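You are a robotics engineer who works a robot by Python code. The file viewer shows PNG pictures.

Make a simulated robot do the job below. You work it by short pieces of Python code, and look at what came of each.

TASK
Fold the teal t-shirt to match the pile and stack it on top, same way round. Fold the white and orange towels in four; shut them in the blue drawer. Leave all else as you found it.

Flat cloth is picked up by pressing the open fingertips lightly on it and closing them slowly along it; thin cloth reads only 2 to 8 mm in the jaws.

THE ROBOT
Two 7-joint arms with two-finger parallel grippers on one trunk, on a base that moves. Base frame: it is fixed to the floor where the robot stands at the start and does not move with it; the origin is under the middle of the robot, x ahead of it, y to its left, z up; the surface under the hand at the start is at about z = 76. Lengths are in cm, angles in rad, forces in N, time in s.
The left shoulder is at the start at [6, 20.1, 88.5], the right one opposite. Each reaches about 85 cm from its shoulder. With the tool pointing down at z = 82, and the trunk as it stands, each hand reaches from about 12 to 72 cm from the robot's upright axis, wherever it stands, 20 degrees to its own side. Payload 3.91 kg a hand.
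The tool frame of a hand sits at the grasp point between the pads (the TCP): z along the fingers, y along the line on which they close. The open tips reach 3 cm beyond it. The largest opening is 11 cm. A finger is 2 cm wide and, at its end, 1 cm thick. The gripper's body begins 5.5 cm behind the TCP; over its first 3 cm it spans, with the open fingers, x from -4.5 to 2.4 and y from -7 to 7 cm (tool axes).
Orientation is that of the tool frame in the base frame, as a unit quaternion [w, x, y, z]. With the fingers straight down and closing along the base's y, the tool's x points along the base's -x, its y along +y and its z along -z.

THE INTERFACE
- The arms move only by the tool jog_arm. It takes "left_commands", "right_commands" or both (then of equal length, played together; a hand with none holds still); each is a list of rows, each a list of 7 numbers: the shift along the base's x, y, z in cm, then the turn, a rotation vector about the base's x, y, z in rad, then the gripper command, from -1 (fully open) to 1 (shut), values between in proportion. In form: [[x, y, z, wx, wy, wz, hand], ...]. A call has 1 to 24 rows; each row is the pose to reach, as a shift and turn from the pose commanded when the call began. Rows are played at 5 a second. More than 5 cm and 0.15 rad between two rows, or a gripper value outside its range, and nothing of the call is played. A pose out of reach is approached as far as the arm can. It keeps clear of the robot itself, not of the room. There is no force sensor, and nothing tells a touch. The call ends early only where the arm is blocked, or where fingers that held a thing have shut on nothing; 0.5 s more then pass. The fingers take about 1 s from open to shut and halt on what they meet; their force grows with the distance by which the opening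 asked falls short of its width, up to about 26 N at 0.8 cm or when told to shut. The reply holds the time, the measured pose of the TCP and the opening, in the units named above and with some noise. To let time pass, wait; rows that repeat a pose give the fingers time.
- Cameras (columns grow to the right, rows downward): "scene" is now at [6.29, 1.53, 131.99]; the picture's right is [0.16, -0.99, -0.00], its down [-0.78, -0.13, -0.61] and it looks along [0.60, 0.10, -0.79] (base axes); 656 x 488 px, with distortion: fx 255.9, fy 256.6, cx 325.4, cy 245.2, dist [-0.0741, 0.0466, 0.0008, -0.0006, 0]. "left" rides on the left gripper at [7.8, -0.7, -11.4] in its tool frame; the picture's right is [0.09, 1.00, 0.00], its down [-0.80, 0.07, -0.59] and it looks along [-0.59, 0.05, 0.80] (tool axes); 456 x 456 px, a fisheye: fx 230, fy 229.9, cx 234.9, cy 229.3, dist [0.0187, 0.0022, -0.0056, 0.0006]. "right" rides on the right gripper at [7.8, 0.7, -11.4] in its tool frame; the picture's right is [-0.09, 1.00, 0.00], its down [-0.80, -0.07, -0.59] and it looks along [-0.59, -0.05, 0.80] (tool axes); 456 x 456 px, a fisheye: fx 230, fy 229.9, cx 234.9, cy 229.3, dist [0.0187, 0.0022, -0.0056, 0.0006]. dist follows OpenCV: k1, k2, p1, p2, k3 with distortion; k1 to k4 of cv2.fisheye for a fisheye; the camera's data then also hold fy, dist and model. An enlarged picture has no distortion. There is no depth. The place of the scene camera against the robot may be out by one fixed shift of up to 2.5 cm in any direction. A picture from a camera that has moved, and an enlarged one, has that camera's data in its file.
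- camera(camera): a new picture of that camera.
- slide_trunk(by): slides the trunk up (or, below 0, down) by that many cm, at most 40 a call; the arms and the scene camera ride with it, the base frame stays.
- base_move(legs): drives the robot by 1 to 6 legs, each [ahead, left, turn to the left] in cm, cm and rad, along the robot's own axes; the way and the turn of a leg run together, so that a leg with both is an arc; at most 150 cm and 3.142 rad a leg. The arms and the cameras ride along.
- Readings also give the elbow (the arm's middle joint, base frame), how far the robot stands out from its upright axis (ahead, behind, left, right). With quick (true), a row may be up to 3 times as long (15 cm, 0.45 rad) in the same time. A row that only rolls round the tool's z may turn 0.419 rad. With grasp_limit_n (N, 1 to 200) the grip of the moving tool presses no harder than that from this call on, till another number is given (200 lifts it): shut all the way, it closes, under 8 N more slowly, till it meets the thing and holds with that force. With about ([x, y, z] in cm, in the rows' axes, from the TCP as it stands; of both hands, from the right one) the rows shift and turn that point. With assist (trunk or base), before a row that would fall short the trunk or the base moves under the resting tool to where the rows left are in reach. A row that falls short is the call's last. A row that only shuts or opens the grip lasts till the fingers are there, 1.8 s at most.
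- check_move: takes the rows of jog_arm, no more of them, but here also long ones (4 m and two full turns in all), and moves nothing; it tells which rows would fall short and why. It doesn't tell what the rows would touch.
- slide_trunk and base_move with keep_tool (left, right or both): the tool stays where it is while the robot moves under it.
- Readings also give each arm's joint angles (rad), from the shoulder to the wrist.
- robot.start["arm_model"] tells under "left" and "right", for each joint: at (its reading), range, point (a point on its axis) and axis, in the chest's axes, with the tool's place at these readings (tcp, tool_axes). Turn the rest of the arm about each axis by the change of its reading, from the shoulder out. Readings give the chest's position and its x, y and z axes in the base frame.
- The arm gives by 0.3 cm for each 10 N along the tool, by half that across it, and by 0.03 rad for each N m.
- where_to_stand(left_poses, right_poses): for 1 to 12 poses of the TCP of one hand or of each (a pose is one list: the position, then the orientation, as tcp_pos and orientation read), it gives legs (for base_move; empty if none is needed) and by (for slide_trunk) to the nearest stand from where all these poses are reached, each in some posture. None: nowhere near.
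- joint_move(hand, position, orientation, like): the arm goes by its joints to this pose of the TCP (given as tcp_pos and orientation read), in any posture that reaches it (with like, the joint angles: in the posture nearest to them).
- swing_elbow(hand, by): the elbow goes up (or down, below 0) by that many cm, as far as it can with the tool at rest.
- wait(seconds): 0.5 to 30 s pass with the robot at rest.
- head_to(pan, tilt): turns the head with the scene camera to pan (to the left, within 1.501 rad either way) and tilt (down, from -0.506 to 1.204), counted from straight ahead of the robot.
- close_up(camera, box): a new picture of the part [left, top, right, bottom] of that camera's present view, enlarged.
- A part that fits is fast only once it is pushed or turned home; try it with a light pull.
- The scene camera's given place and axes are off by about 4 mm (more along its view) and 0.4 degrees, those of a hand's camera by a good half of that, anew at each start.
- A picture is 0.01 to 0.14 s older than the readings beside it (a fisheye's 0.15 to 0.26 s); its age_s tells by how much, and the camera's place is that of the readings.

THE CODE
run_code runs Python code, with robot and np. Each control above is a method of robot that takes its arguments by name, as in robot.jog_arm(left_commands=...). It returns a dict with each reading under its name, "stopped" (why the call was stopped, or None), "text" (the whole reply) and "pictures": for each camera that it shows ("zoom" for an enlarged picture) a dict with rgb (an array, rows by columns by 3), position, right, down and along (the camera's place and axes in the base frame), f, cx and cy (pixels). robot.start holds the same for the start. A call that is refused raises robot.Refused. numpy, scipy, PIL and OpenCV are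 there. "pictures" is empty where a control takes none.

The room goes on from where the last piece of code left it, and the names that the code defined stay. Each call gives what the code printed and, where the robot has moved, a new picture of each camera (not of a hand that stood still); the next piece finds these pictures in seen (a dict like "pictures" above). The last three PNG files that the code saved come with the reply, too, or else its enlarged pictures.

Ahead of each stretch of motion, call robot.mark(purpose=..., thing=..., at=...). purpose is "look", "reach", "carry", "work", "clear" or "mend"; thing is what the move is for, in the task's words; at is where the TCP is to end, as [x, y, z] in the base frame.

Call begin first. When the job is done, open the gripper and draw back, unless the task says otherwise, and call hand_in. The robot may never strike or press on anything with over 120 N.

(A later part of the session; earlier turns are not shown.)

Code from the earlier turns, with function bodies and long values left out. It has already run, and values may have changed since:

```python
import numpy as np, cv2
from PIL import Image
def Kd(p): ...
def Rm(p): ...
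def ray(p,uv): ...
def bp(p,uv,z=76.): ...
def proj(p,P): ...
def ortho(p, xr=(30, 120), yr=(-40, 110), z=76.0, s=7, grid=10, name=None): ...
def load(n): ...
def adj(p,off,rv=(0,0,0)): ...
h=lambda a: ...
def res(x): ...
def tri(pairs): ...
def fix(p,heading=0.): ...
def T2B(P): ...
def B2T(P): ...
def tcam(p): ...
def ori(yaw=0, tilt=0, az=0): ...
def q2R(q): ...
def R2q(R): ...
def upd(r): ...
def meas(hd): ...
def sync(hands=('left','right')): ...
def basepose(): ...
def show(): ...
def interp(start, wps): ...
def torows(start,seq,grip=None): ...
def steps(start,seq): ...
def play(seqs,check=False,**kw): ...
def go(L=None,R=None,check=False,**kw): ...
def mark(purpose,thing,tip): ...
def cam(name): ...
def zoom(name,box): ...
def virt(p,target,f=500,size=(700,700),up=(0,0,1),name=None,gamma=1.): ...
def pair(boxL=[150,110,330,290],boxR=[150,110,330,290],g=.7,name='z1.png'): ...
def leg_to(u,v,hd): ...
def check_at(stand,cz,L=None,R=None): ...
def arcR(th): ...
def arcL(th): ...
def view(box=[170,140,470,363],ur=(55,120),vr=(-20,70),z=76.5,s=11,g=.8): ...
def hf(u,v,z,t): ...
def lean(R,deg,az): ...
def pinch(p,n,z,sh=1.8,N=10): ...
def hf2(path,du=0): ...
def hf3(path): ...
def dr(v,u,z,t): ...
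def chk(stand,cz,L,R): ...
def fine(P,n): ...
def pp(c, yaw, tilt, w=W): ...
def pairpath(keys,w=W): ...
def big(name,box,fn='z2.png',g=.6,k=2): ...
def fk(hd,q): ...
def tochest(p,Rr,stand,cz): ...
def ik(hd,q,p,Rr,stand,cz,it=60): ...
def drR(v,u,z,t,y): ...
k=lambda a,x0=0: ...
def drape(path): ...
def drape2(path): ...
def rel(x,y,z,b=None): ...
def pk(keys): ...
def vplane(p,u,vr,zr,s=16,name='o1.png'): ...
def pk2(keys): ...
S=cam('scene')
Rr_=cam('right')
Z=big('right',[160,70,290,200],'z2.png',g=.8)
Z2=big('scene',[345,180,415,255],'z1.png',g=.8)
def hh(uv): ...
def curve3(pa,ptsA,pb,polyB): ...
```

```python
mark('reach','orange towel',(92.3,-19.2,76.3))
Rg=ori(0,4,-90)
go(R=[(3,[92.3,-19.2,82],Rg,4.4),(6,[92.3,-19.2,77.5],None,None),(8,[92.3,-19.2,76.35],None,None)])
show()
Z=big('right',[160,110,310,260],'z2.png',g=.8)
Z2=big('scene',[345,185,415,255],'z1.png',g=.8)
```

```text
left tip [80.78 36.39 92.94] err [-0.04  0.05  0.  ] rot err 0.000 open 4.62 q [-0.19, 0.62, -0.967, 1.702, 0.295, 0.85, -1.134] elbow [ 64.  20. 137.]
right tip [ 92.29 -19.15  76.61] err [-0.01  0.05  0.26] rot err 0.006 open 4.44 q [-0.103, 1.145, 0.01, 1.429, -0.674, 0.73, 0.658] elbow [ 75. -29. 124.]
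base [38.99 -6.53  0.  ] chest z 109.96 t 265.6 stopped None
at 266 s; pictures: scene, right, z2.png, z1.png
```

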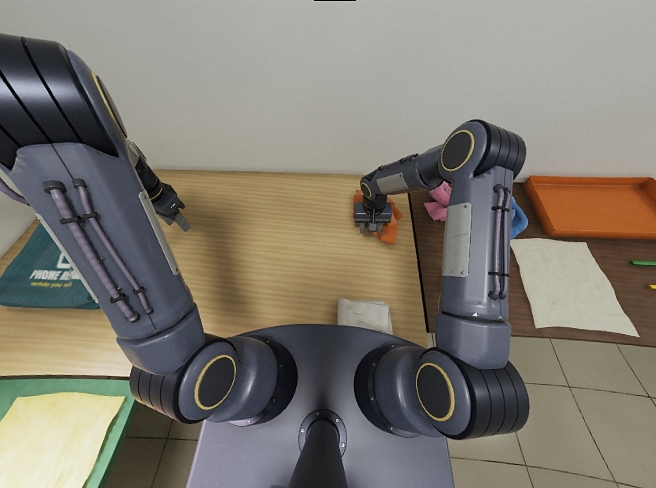

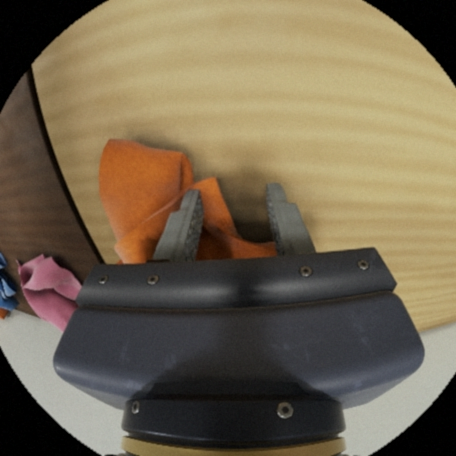

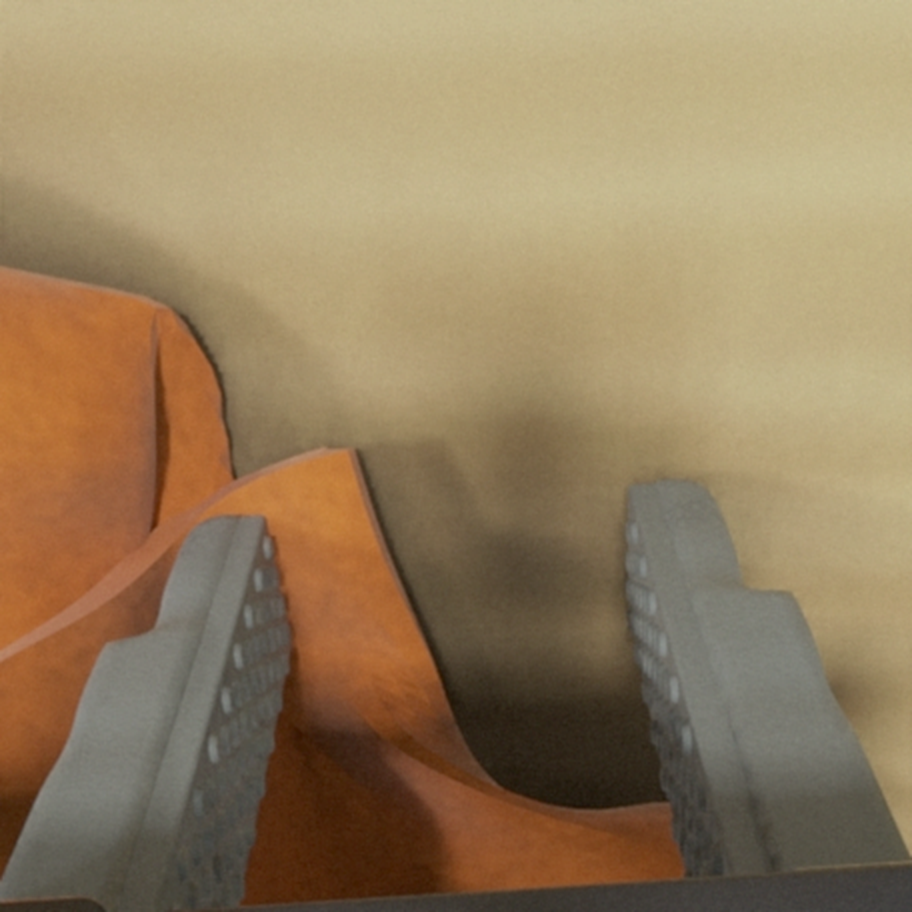

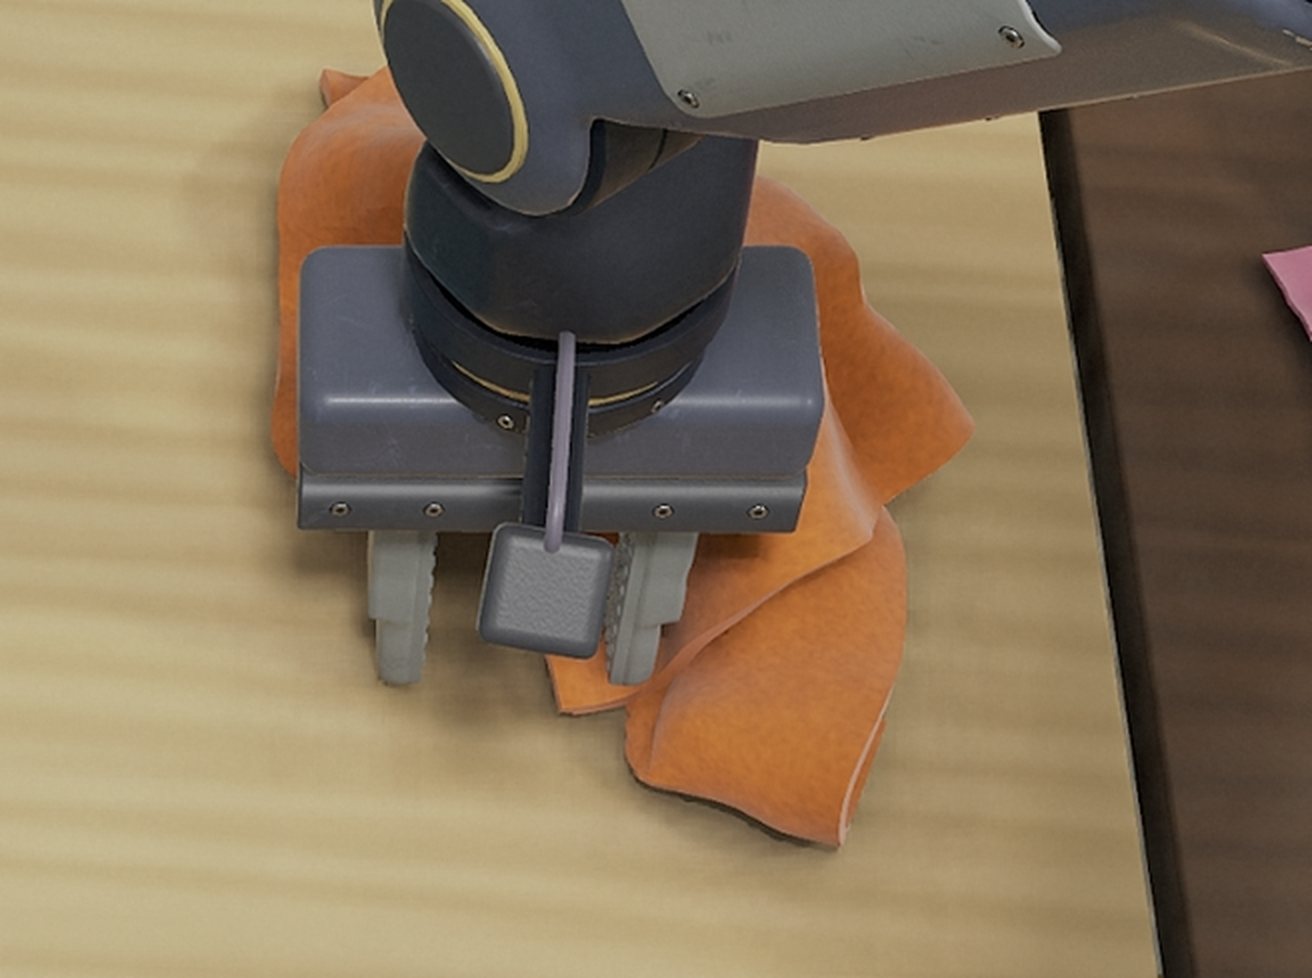

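```python
mark('work','orange towel',(92.0,-18.0,76.2))
go(R=[(2,[92.2,-18.2,76.2],None,None),(5,[91.8,-15.6,76.1],None,None),(7,[91.8,-15.9,78.2],None,None),(9,[92.1,-18.0,78.2],None,None),(11,[92.1,-18.0,76.1],None,None)])
show()
Z=big('right',[160,110,310,260],'z2.png',g=.8)
```

```text
left tip [80.75 36.39 92.96] err [-0.08  0.05  0.02] rot err 0.002 open 4.62 q [-0.19, 0.621, -0.967, 1.702, 0.295, 0.85, -1.134] elbow [ 64.  20. 137.]
right tip [ 92.12 -18.01  76.53] err [ 0.02 -0.01  0.43] rot err 0.009 open 4.47 q [-0.134, 1.159, -0.002, 1.424, -0.661, 0.728, 0.674] elbow [ 75. -27. 124.]
base [38.99 -6.54  0.  ] chest z 109.98 t 268.3 stopped None
at 268 s; pictures: scene, right, z2.png
```

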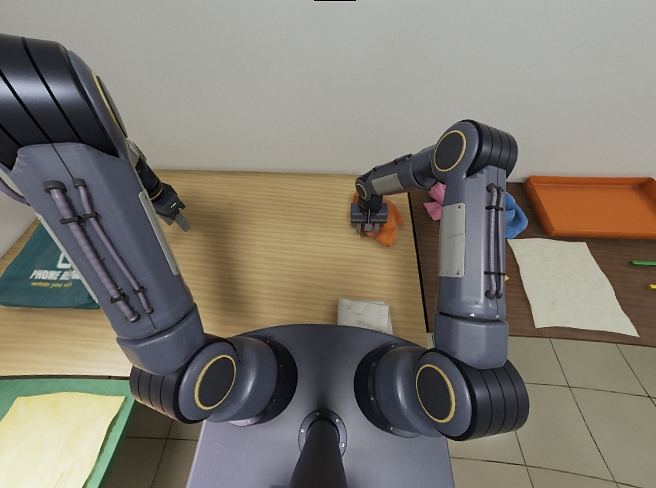

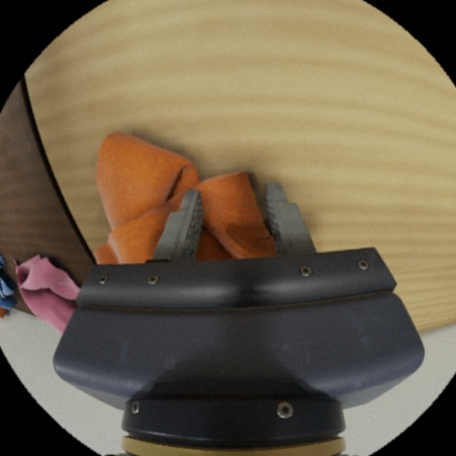

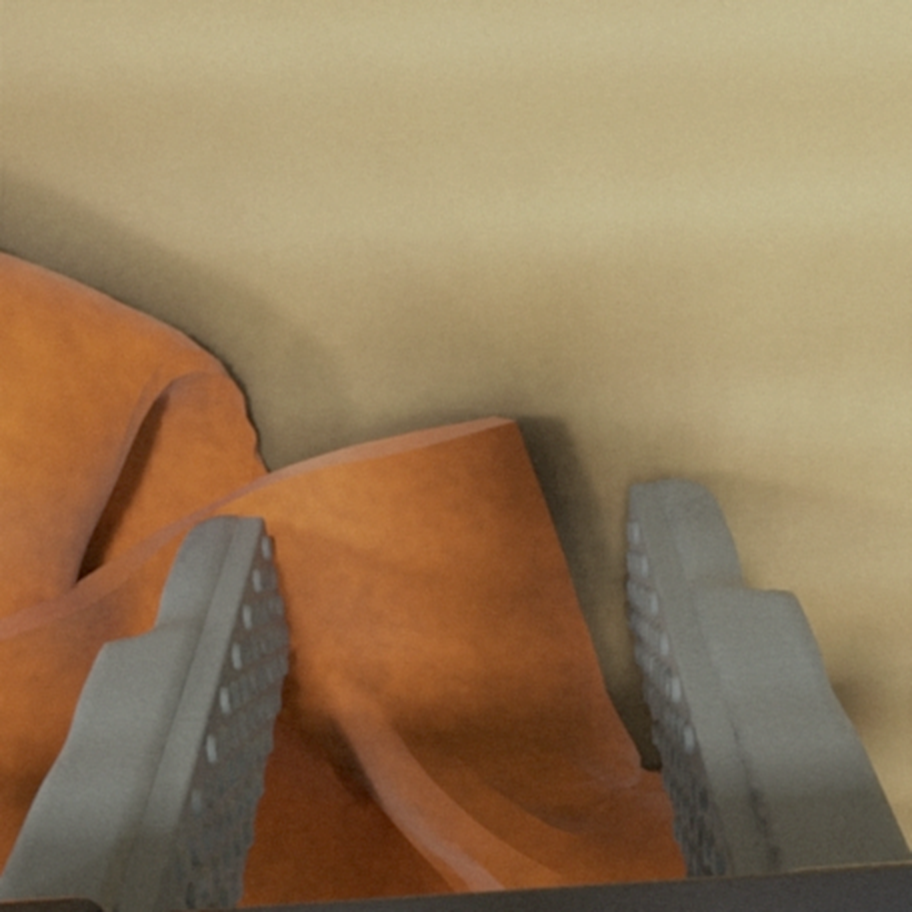

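```python
p=np.array([92.1,-18.0]); n=np.array([0,-1.])
go(R=pinch(p,n,76.1,sh=1.0,N=9)+[(16,[91.5,-17.5,84],ori(0),0)])
show()
Z=big('right',[130,90,330,290],'z2.png',g=.8)
Z2=big('scene',[335,180,415,255],'z1.png',g=.8)
```

```text
left tip [80.82 36.37 92.96] err [-0.01  0.02  0.02] rot err 0.000 open 4.62 q [-0.19, 0.62, -0.967, 1.702, 0.293, 0.85, -1.134] elbow [ 64.  20. 137.]
right tip [ 91.52 -17.51  84.03] err [ 0.02 -0.01  0.03] rot err 0.003 open 0.6 q [-0.099, 0.969, 0.099, 1.51, -0.606, 0.819, 0.613] elbow [ 72. -31. 129.]
base [38.99 -6.54  0.  ] chest z 109.98 t 277.0 stopped None
at 277 s; pictures: scene, right, z2.png, z1.png
```

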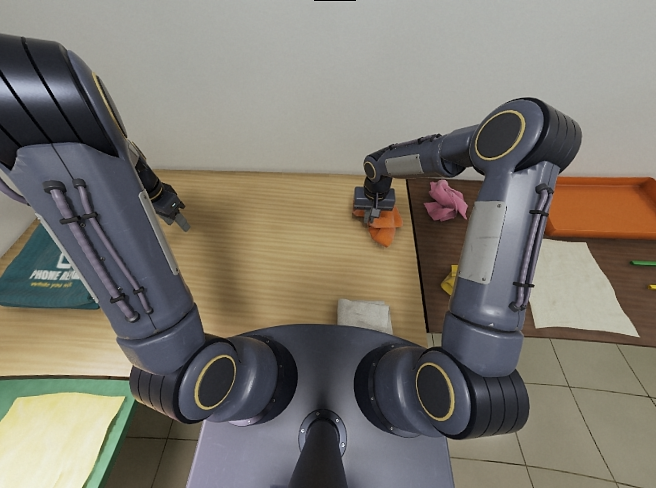

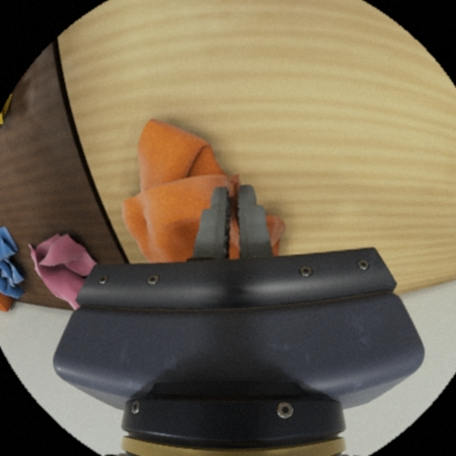

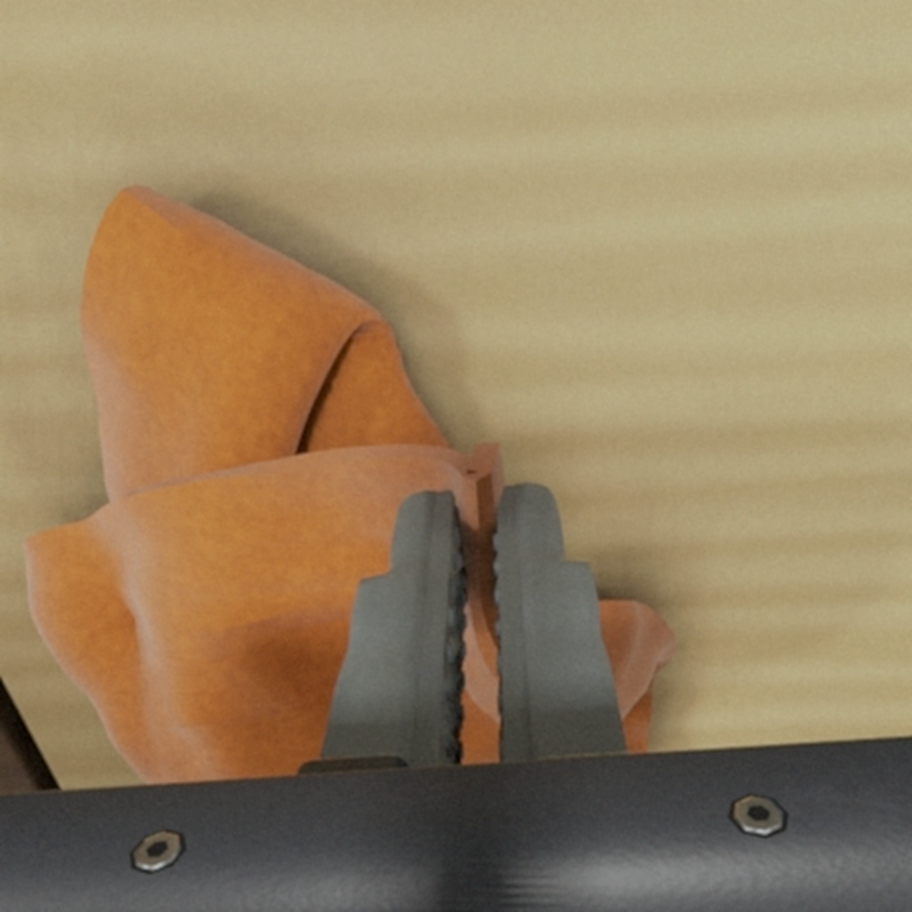

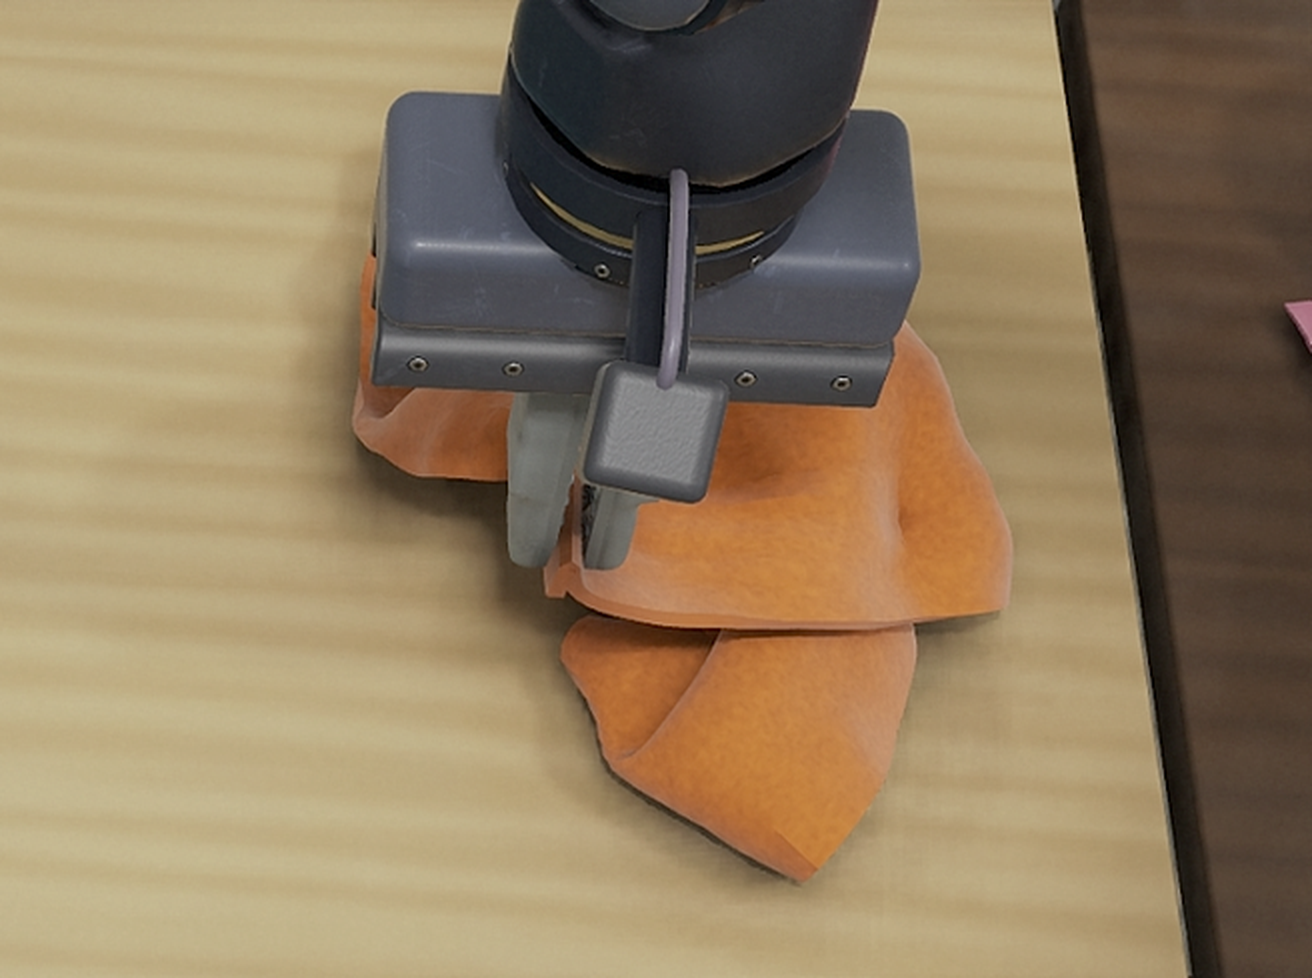

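```python
KR=[(4,[92,-15,96],ori(0,10,0),0),(8,[92,-10,110],ori(0,30,0),0),(13,[92,-4,122],ori(0,50,0),0)]
r=go(R=KR,check=True)
```

```text
right rows 13 max step 3.86 0.087
every row is in reach
at 277 s; pictures: scene
```

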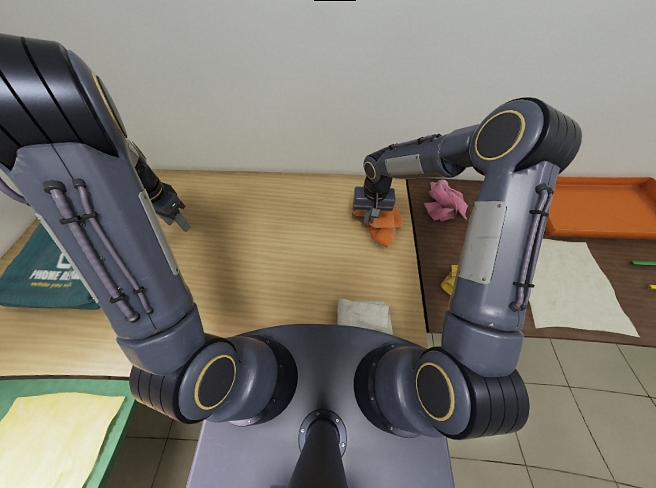

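```python
mark('carry','orange towel',(92,-4,122))
go(R=KR)
show()
S=cam('scene')
Image.fromarray(S['rgb']).resize((1312,976),Image.LANCZOS).save('s.png')
```

```text
left tip [80.79 36.39 92.94] err [-0.03  0.05  0.  ] rot err 0.000 open 4.62 q [-0.19, 0.62, -0.969, 1.7, 0.293, 0.853, -1.133] elbow [ 64.  20. 137.]
right tip [ 92.    -4.   122.04] err [ 0.   -0.    0.04] rot err 0.001 open 0.6 q [-0.775, 0.421, 0.049, 1.58, -1.084, 0.962, 1.237] elbow [ 55. -28. 142.]
base [38.99 -6.53  0.  ] chest z 109.91 t 280.7 stopped None
at 281 s; pictures: scene, right, s.png
```

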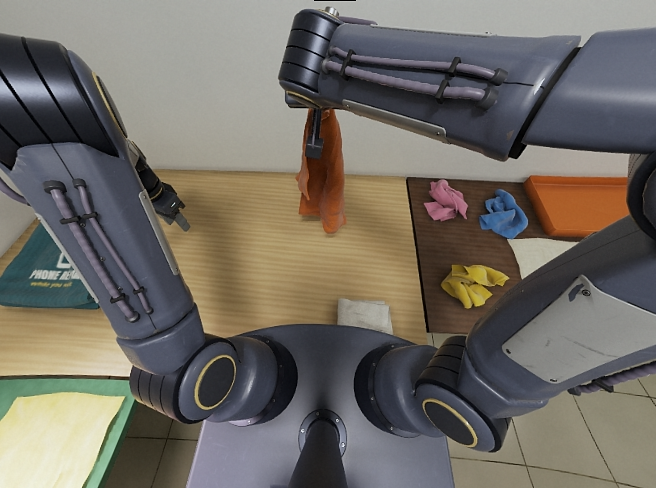

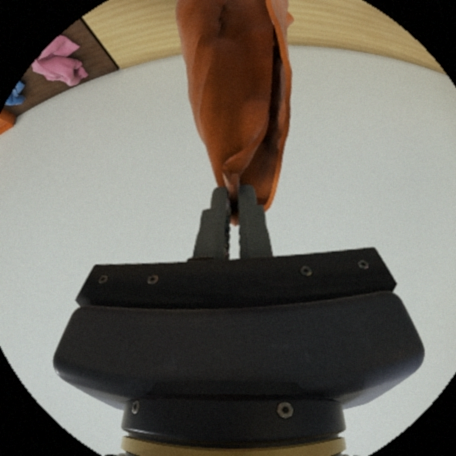

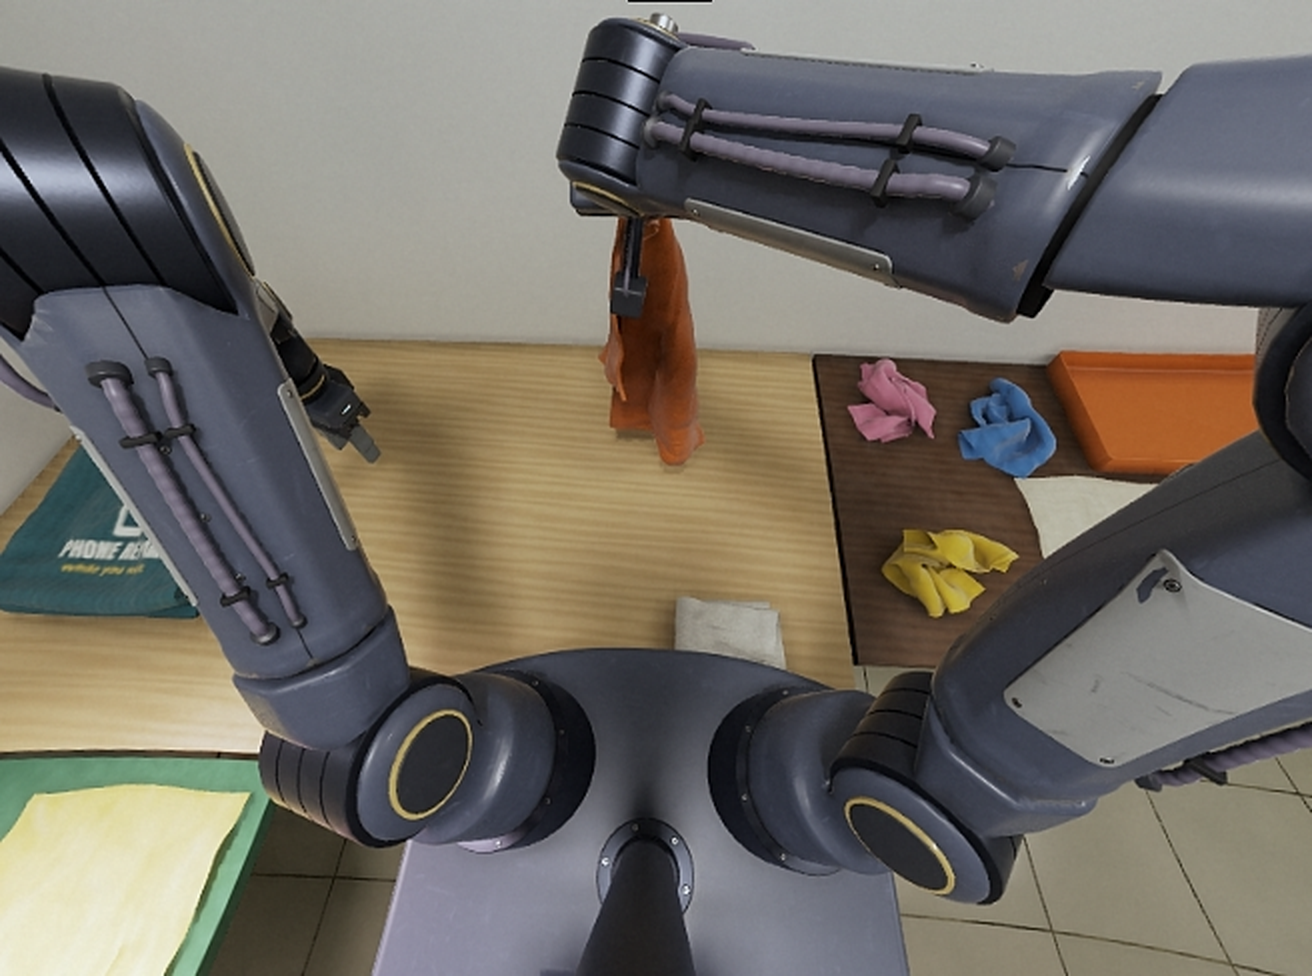

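```python
Z2=big('scene',[255,100,395,240],'z1.png',g=.7)
Lp=cam('left')
Image.fromarray(Lp['rgb']).resize((912,912),Image.LANCZOS).save('l.png')
print(proj(Lp,[[92,-4,122],[92,-4,95],[92,-4,77]]),Lp['position'])
```

```text
[[-10000.   -10000.  ]
 [    26.66    319.01]
 [    68.5     251.91]] [ 73.15  38.33 107.33]
at 285 s; pictures: z1.png, l.png
```

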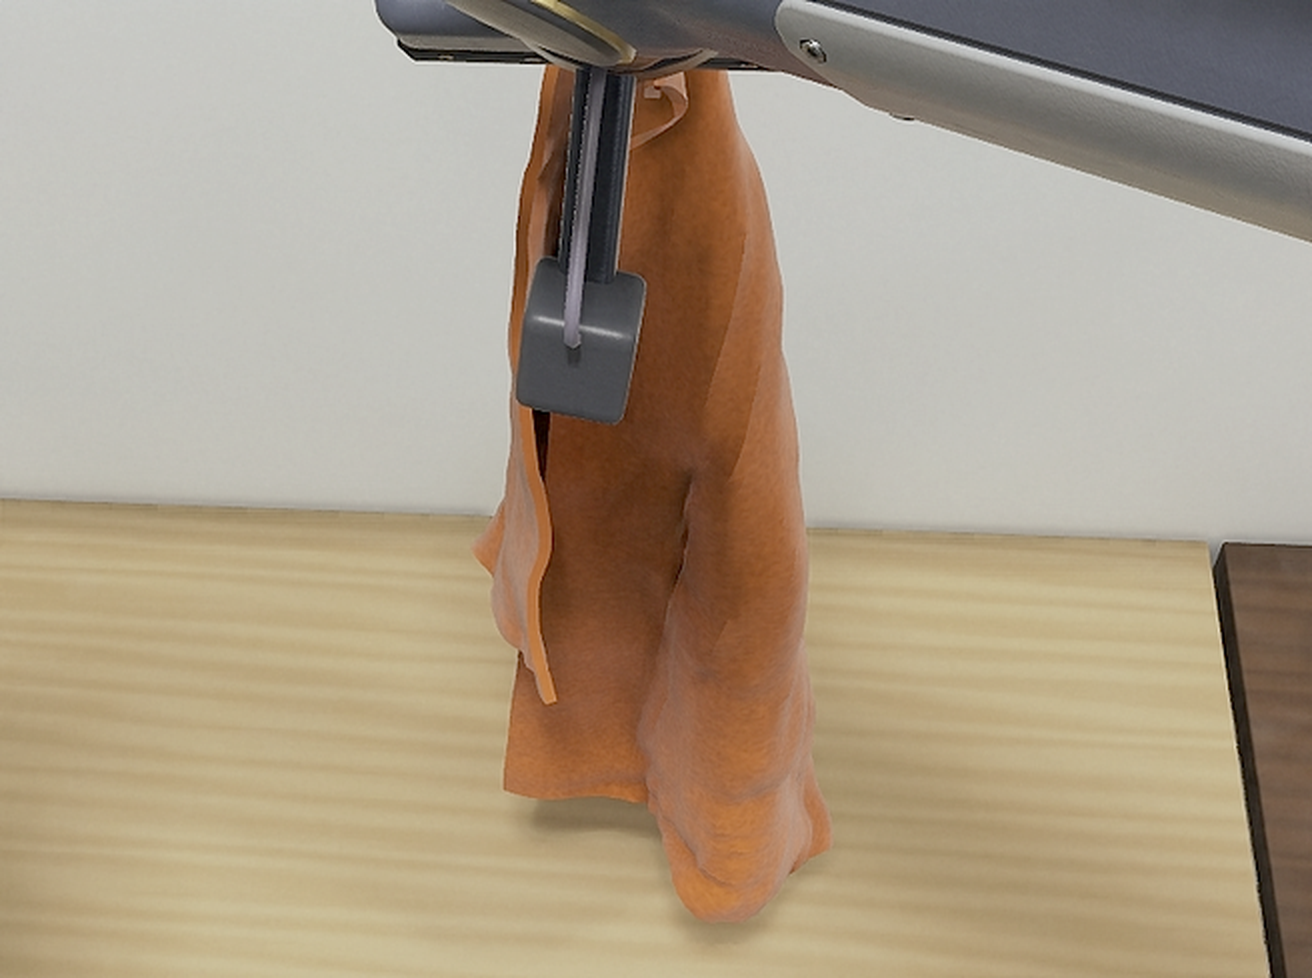

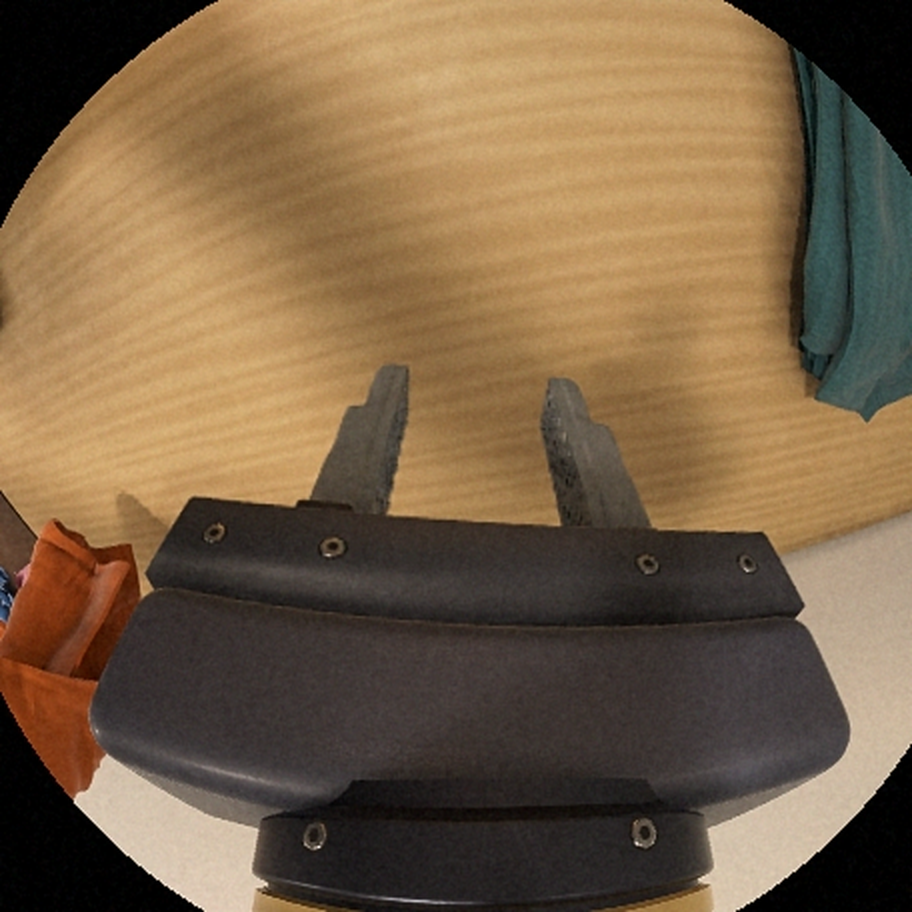

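```python
ZL=big('left',[0,250,90,400],'z2.png',g=.7)
ZR=big('right',[160,0,330,200],'z3.png',g=.6)
Z2=big('scene',[285,140,365,240],'z1.png',g=.7)
```

```text
at 285 s; pictures: z2.png, z3.png, z1.png
```

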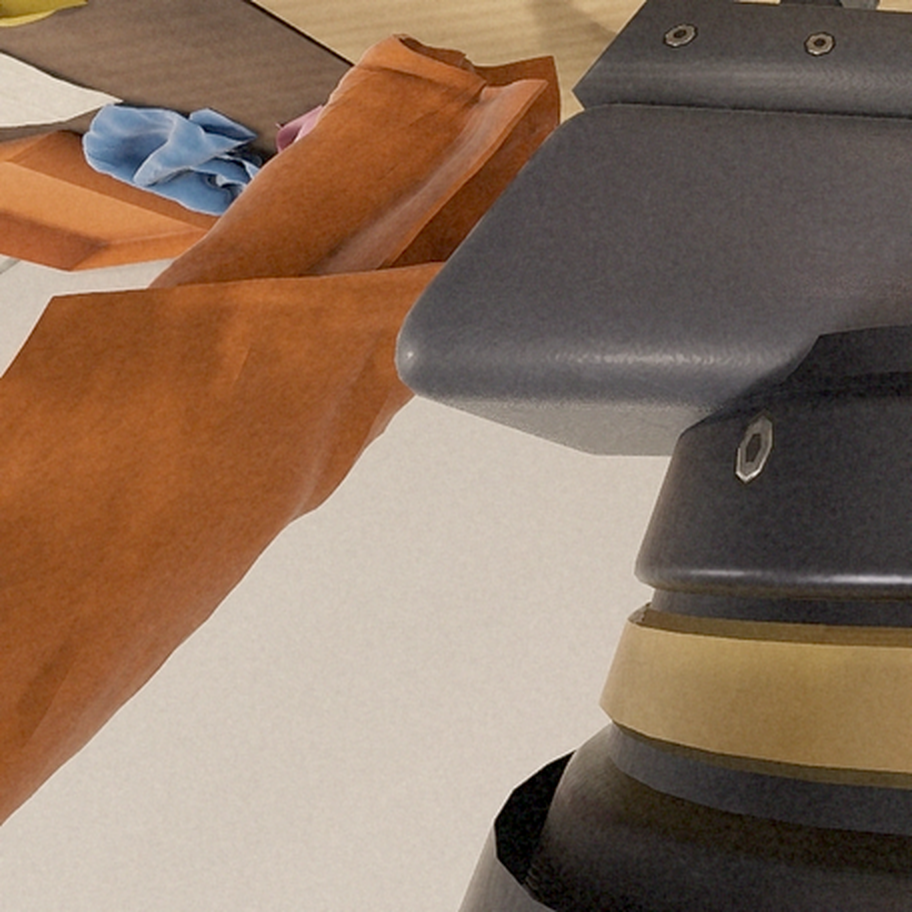

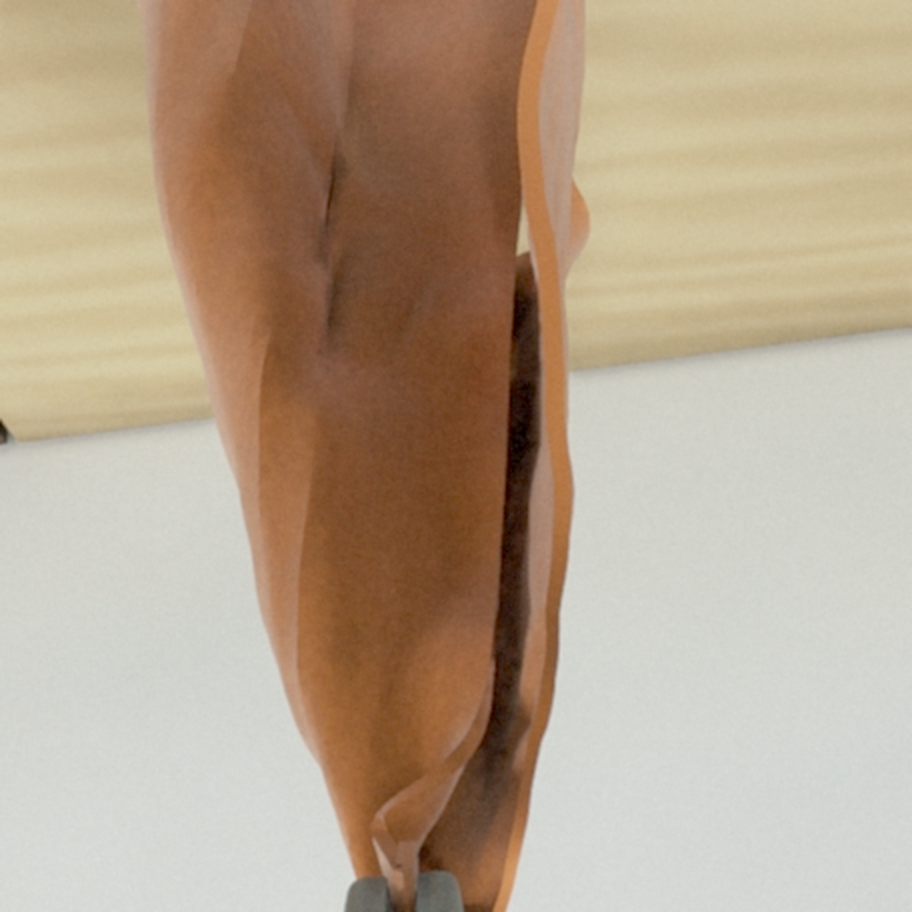

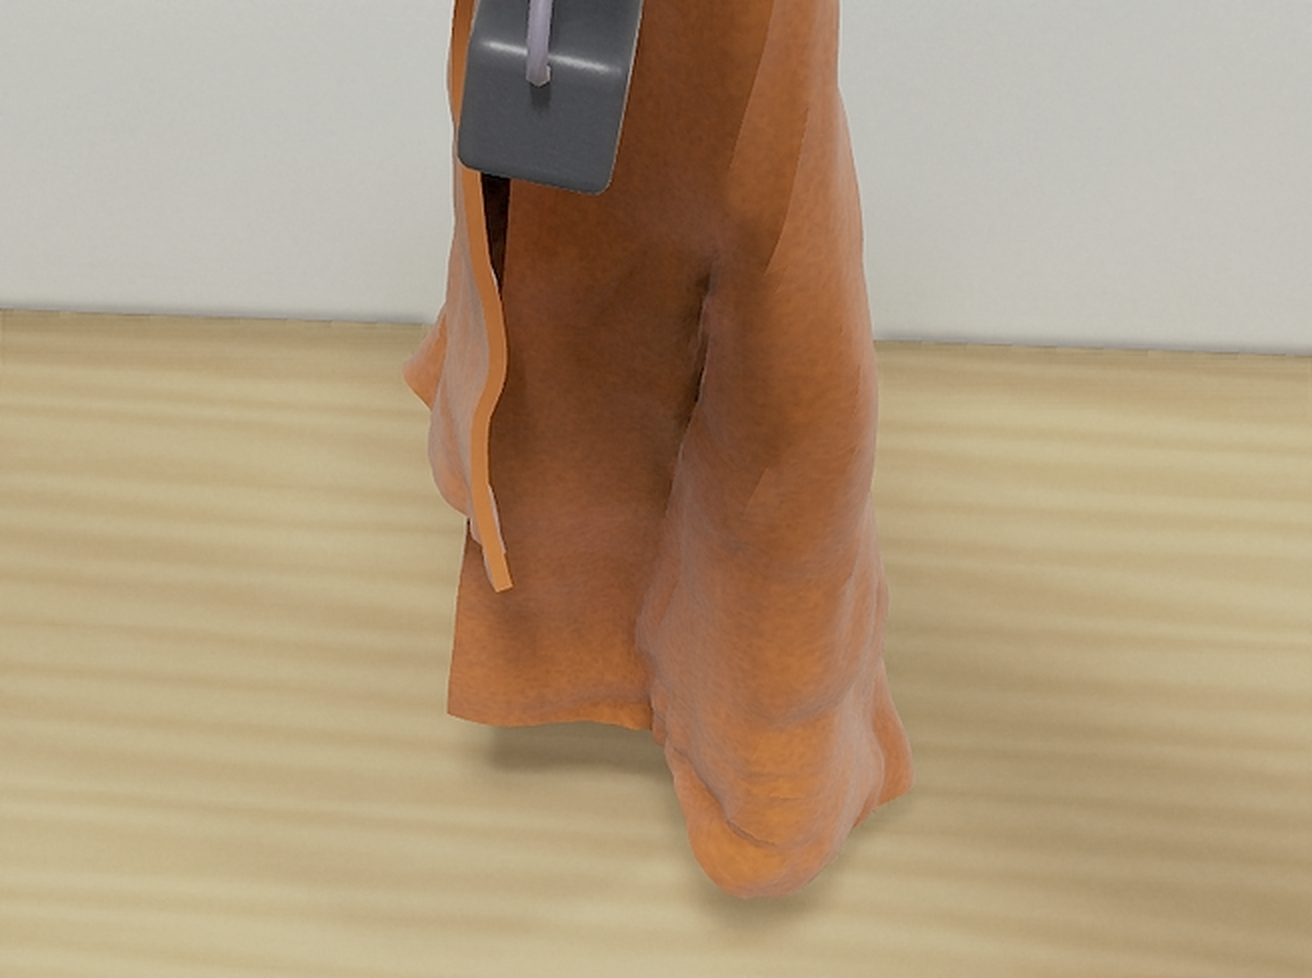

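```python
print('C2',tri([(ZL,hh((52,297))),(Z2,hh((502,588)))]))
print('C3?',tri([(ZL,hh((553,56))),(Z2,hh((448,714)))]), tri([(ZL,hh((547,82))),(Z2,hh((448,714)))]))
print('bottom',tri([(ZL,hh((398,35))),(Z2,hh((750,897)))]))
print('edge');curve3(ZL,[(25,338),(2,375)],Z2,[(502,588),(485,500),(482,430),(498,370),(490,290),(470,180)])
print('lower edge');curve3(ZL,[(150,287),(300,275),(440,262)],Z2,[(495,585),(470,520),(435,480),(430,410),(404,376)])
```

```text
C2 (array([ 84.61,  -0.08, 101.56]), [0.03, 0.03])
C3? (array([91.23,  3.1 , 85.94]), [0.78, 0.78]) (array([91.52,  3.04, 87.01]), [0.08, 0.08])
bottom (array([86.34, -6.9 , 84.93]), [0.04, 0.04])
edge
(25, 338) (array([ 85.07,   0.1 , 102.65]), [0.01, 0.01])
(2, 375) (array([ 85.51,   0.27, 103.58]), [0.01, 0.01])
lower edge
(150, 287) (array([ 86.26,   0.55, 100.78]), [0.0, 0.0])
(300, 275) (array([89.54,  1.9 , 99.44]), [0.01, 0.01])
(440, 262) (array([93.91,  2.98, 97.54]), [0.01, 0.01])
at 285 s; pictures: none, as the robot has not moved
```

```python
def sp(c,tilt,w):
    c=np.array(c,float)
    return (c+[0,w/2,0],ori(-90,tilt,0)),(c-[0,w/2,0],ori(90,tilt,0))
stand=(10,16,0)
path=[((62,16,118),35),((51,16,109),25),((57,16,103),15),((68,16,95.5),5),((77,16,89),0),((66,16,92),20),((51,16,79),42)]
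Ls=[([70,27,103],ori(-10,60,-10))]+[sp(c,t,22)[0] for c,t in path]
Rs=[([74,18,122],ori(-30,50,-0))]+[sp(c,t,22)[1] for c,t in path]
check_at(stand,109.9,Ls,Rs)
```

```text
every row is in reach
at 285 s; pictures: scene
```

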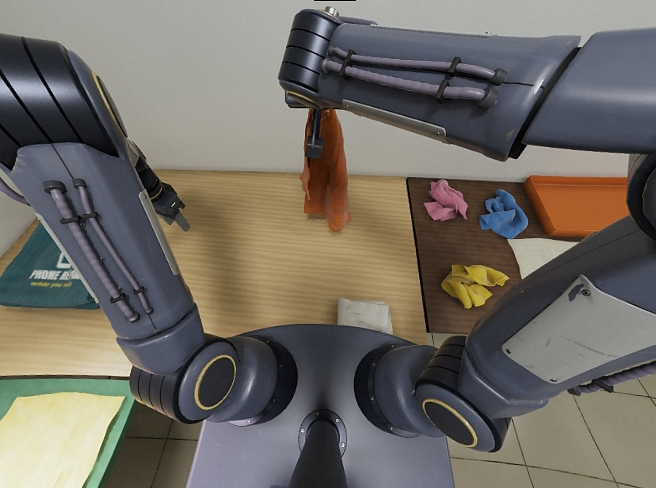

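```python
mark('carry','orange towel',(63,18.5,122))
r=robot.base_move(legs=[leg_to(10,16,0)]); upd(r); sync(); print(r['stopped']); show()
```

```text
None
left tip [50.97 58.37 92.92] err [0. 0. 0.] rot err 0.000 open 4.62 q [-0.192, 0.623, -0.967, 1.698, 0.293, 0.853, -1.131] elbow [ 34.  41. 137.]
right tip [ 62.64  17.98 121.92] err [0. 0. 0.] rot err 0.000 open 0.6 q [-0.771, 0.419, 0.049, 1.581, -1.084, 0.958, 1.236] elbow [ 25.  -6. 142.]
base [ 9.39 15.01  0.02] chest z 109.91 t 287.7 stopped None
at 288 s; pictures: scene, right, left
```

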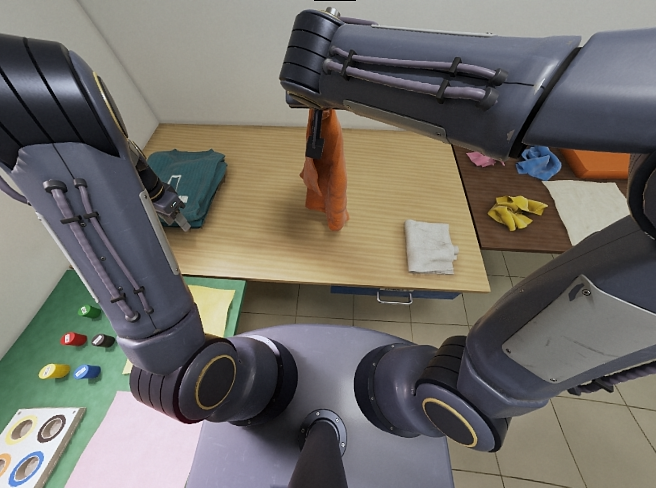

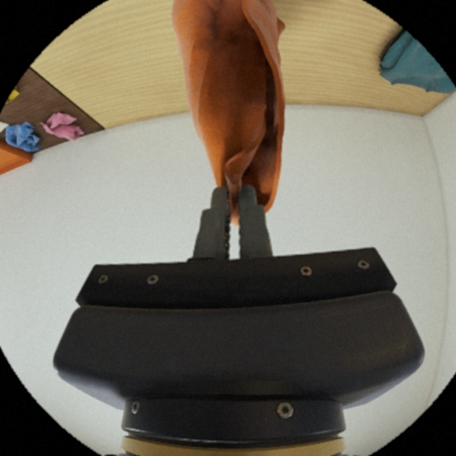

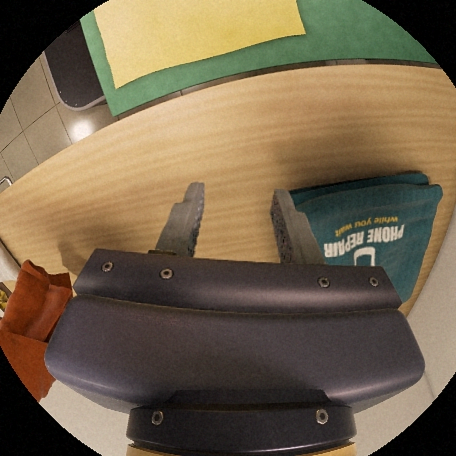

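```python
KR=[(12,[75,14,120],ori(-28,50,-28),0)]
KL=[(7,[55,38,99],ori(-15,35,-10),4.6),(15,[60,23.5,103],ori(-8,66,-8),4.2)]
r=go(L=KL,R=KR,check=True)
```

```text
left rows 15 max step 3.48 0.087
right rows 15 max step 1.11 0.041
every row is in reach
at 292 s; pictures: scene
```

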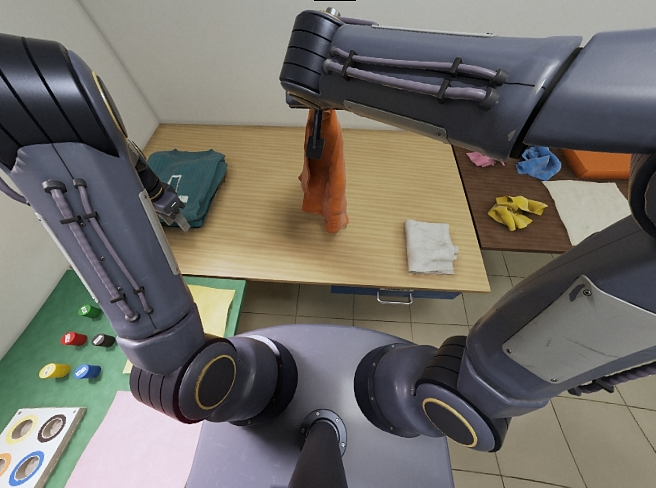

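```python
mark('reach','orange towel',(72,21,100))
go(L=KL,R=KR)
show()
```

```text
left tip [ 59.91  23.64 102.97] err [-0.09  0.14 -0.03] rot err 0.005 open 4.32 q [-0.548, 0.522, -0.188, 2.353, 0.424, -0.841, -0.419] elbow [ 29.  37. 140.]
right tip [ 74.83  14.02 120.08] err [-0.17  0.02  0.08] rot err 0.007 open 0.6 q [-0.71, 0.836, -0.098, 1.004, -1.061, 1.23, 1.353] elbow [ 34.   3. 137.]
base [ 9.38 15.03  0.02] chest z 109.9 t 296.4 stopped None
at 297 s; pictures: scene, right, left
```

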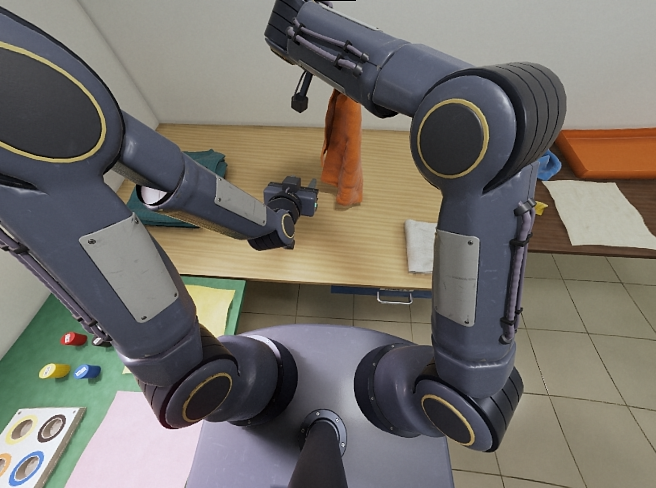

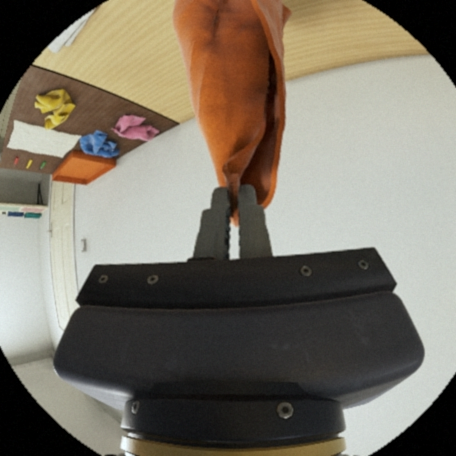

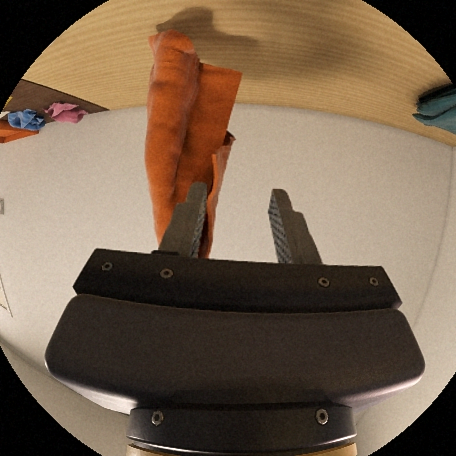

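```python
import time; time.sleep(2)
ZL=big('left',[150,100,290,240],'z2.png',g=.7)
Z2=big('scene',[295,110,385,215],'z1.png',g=.7)
```

```text
at 298 s; pictures: z2.png, z1.png
```

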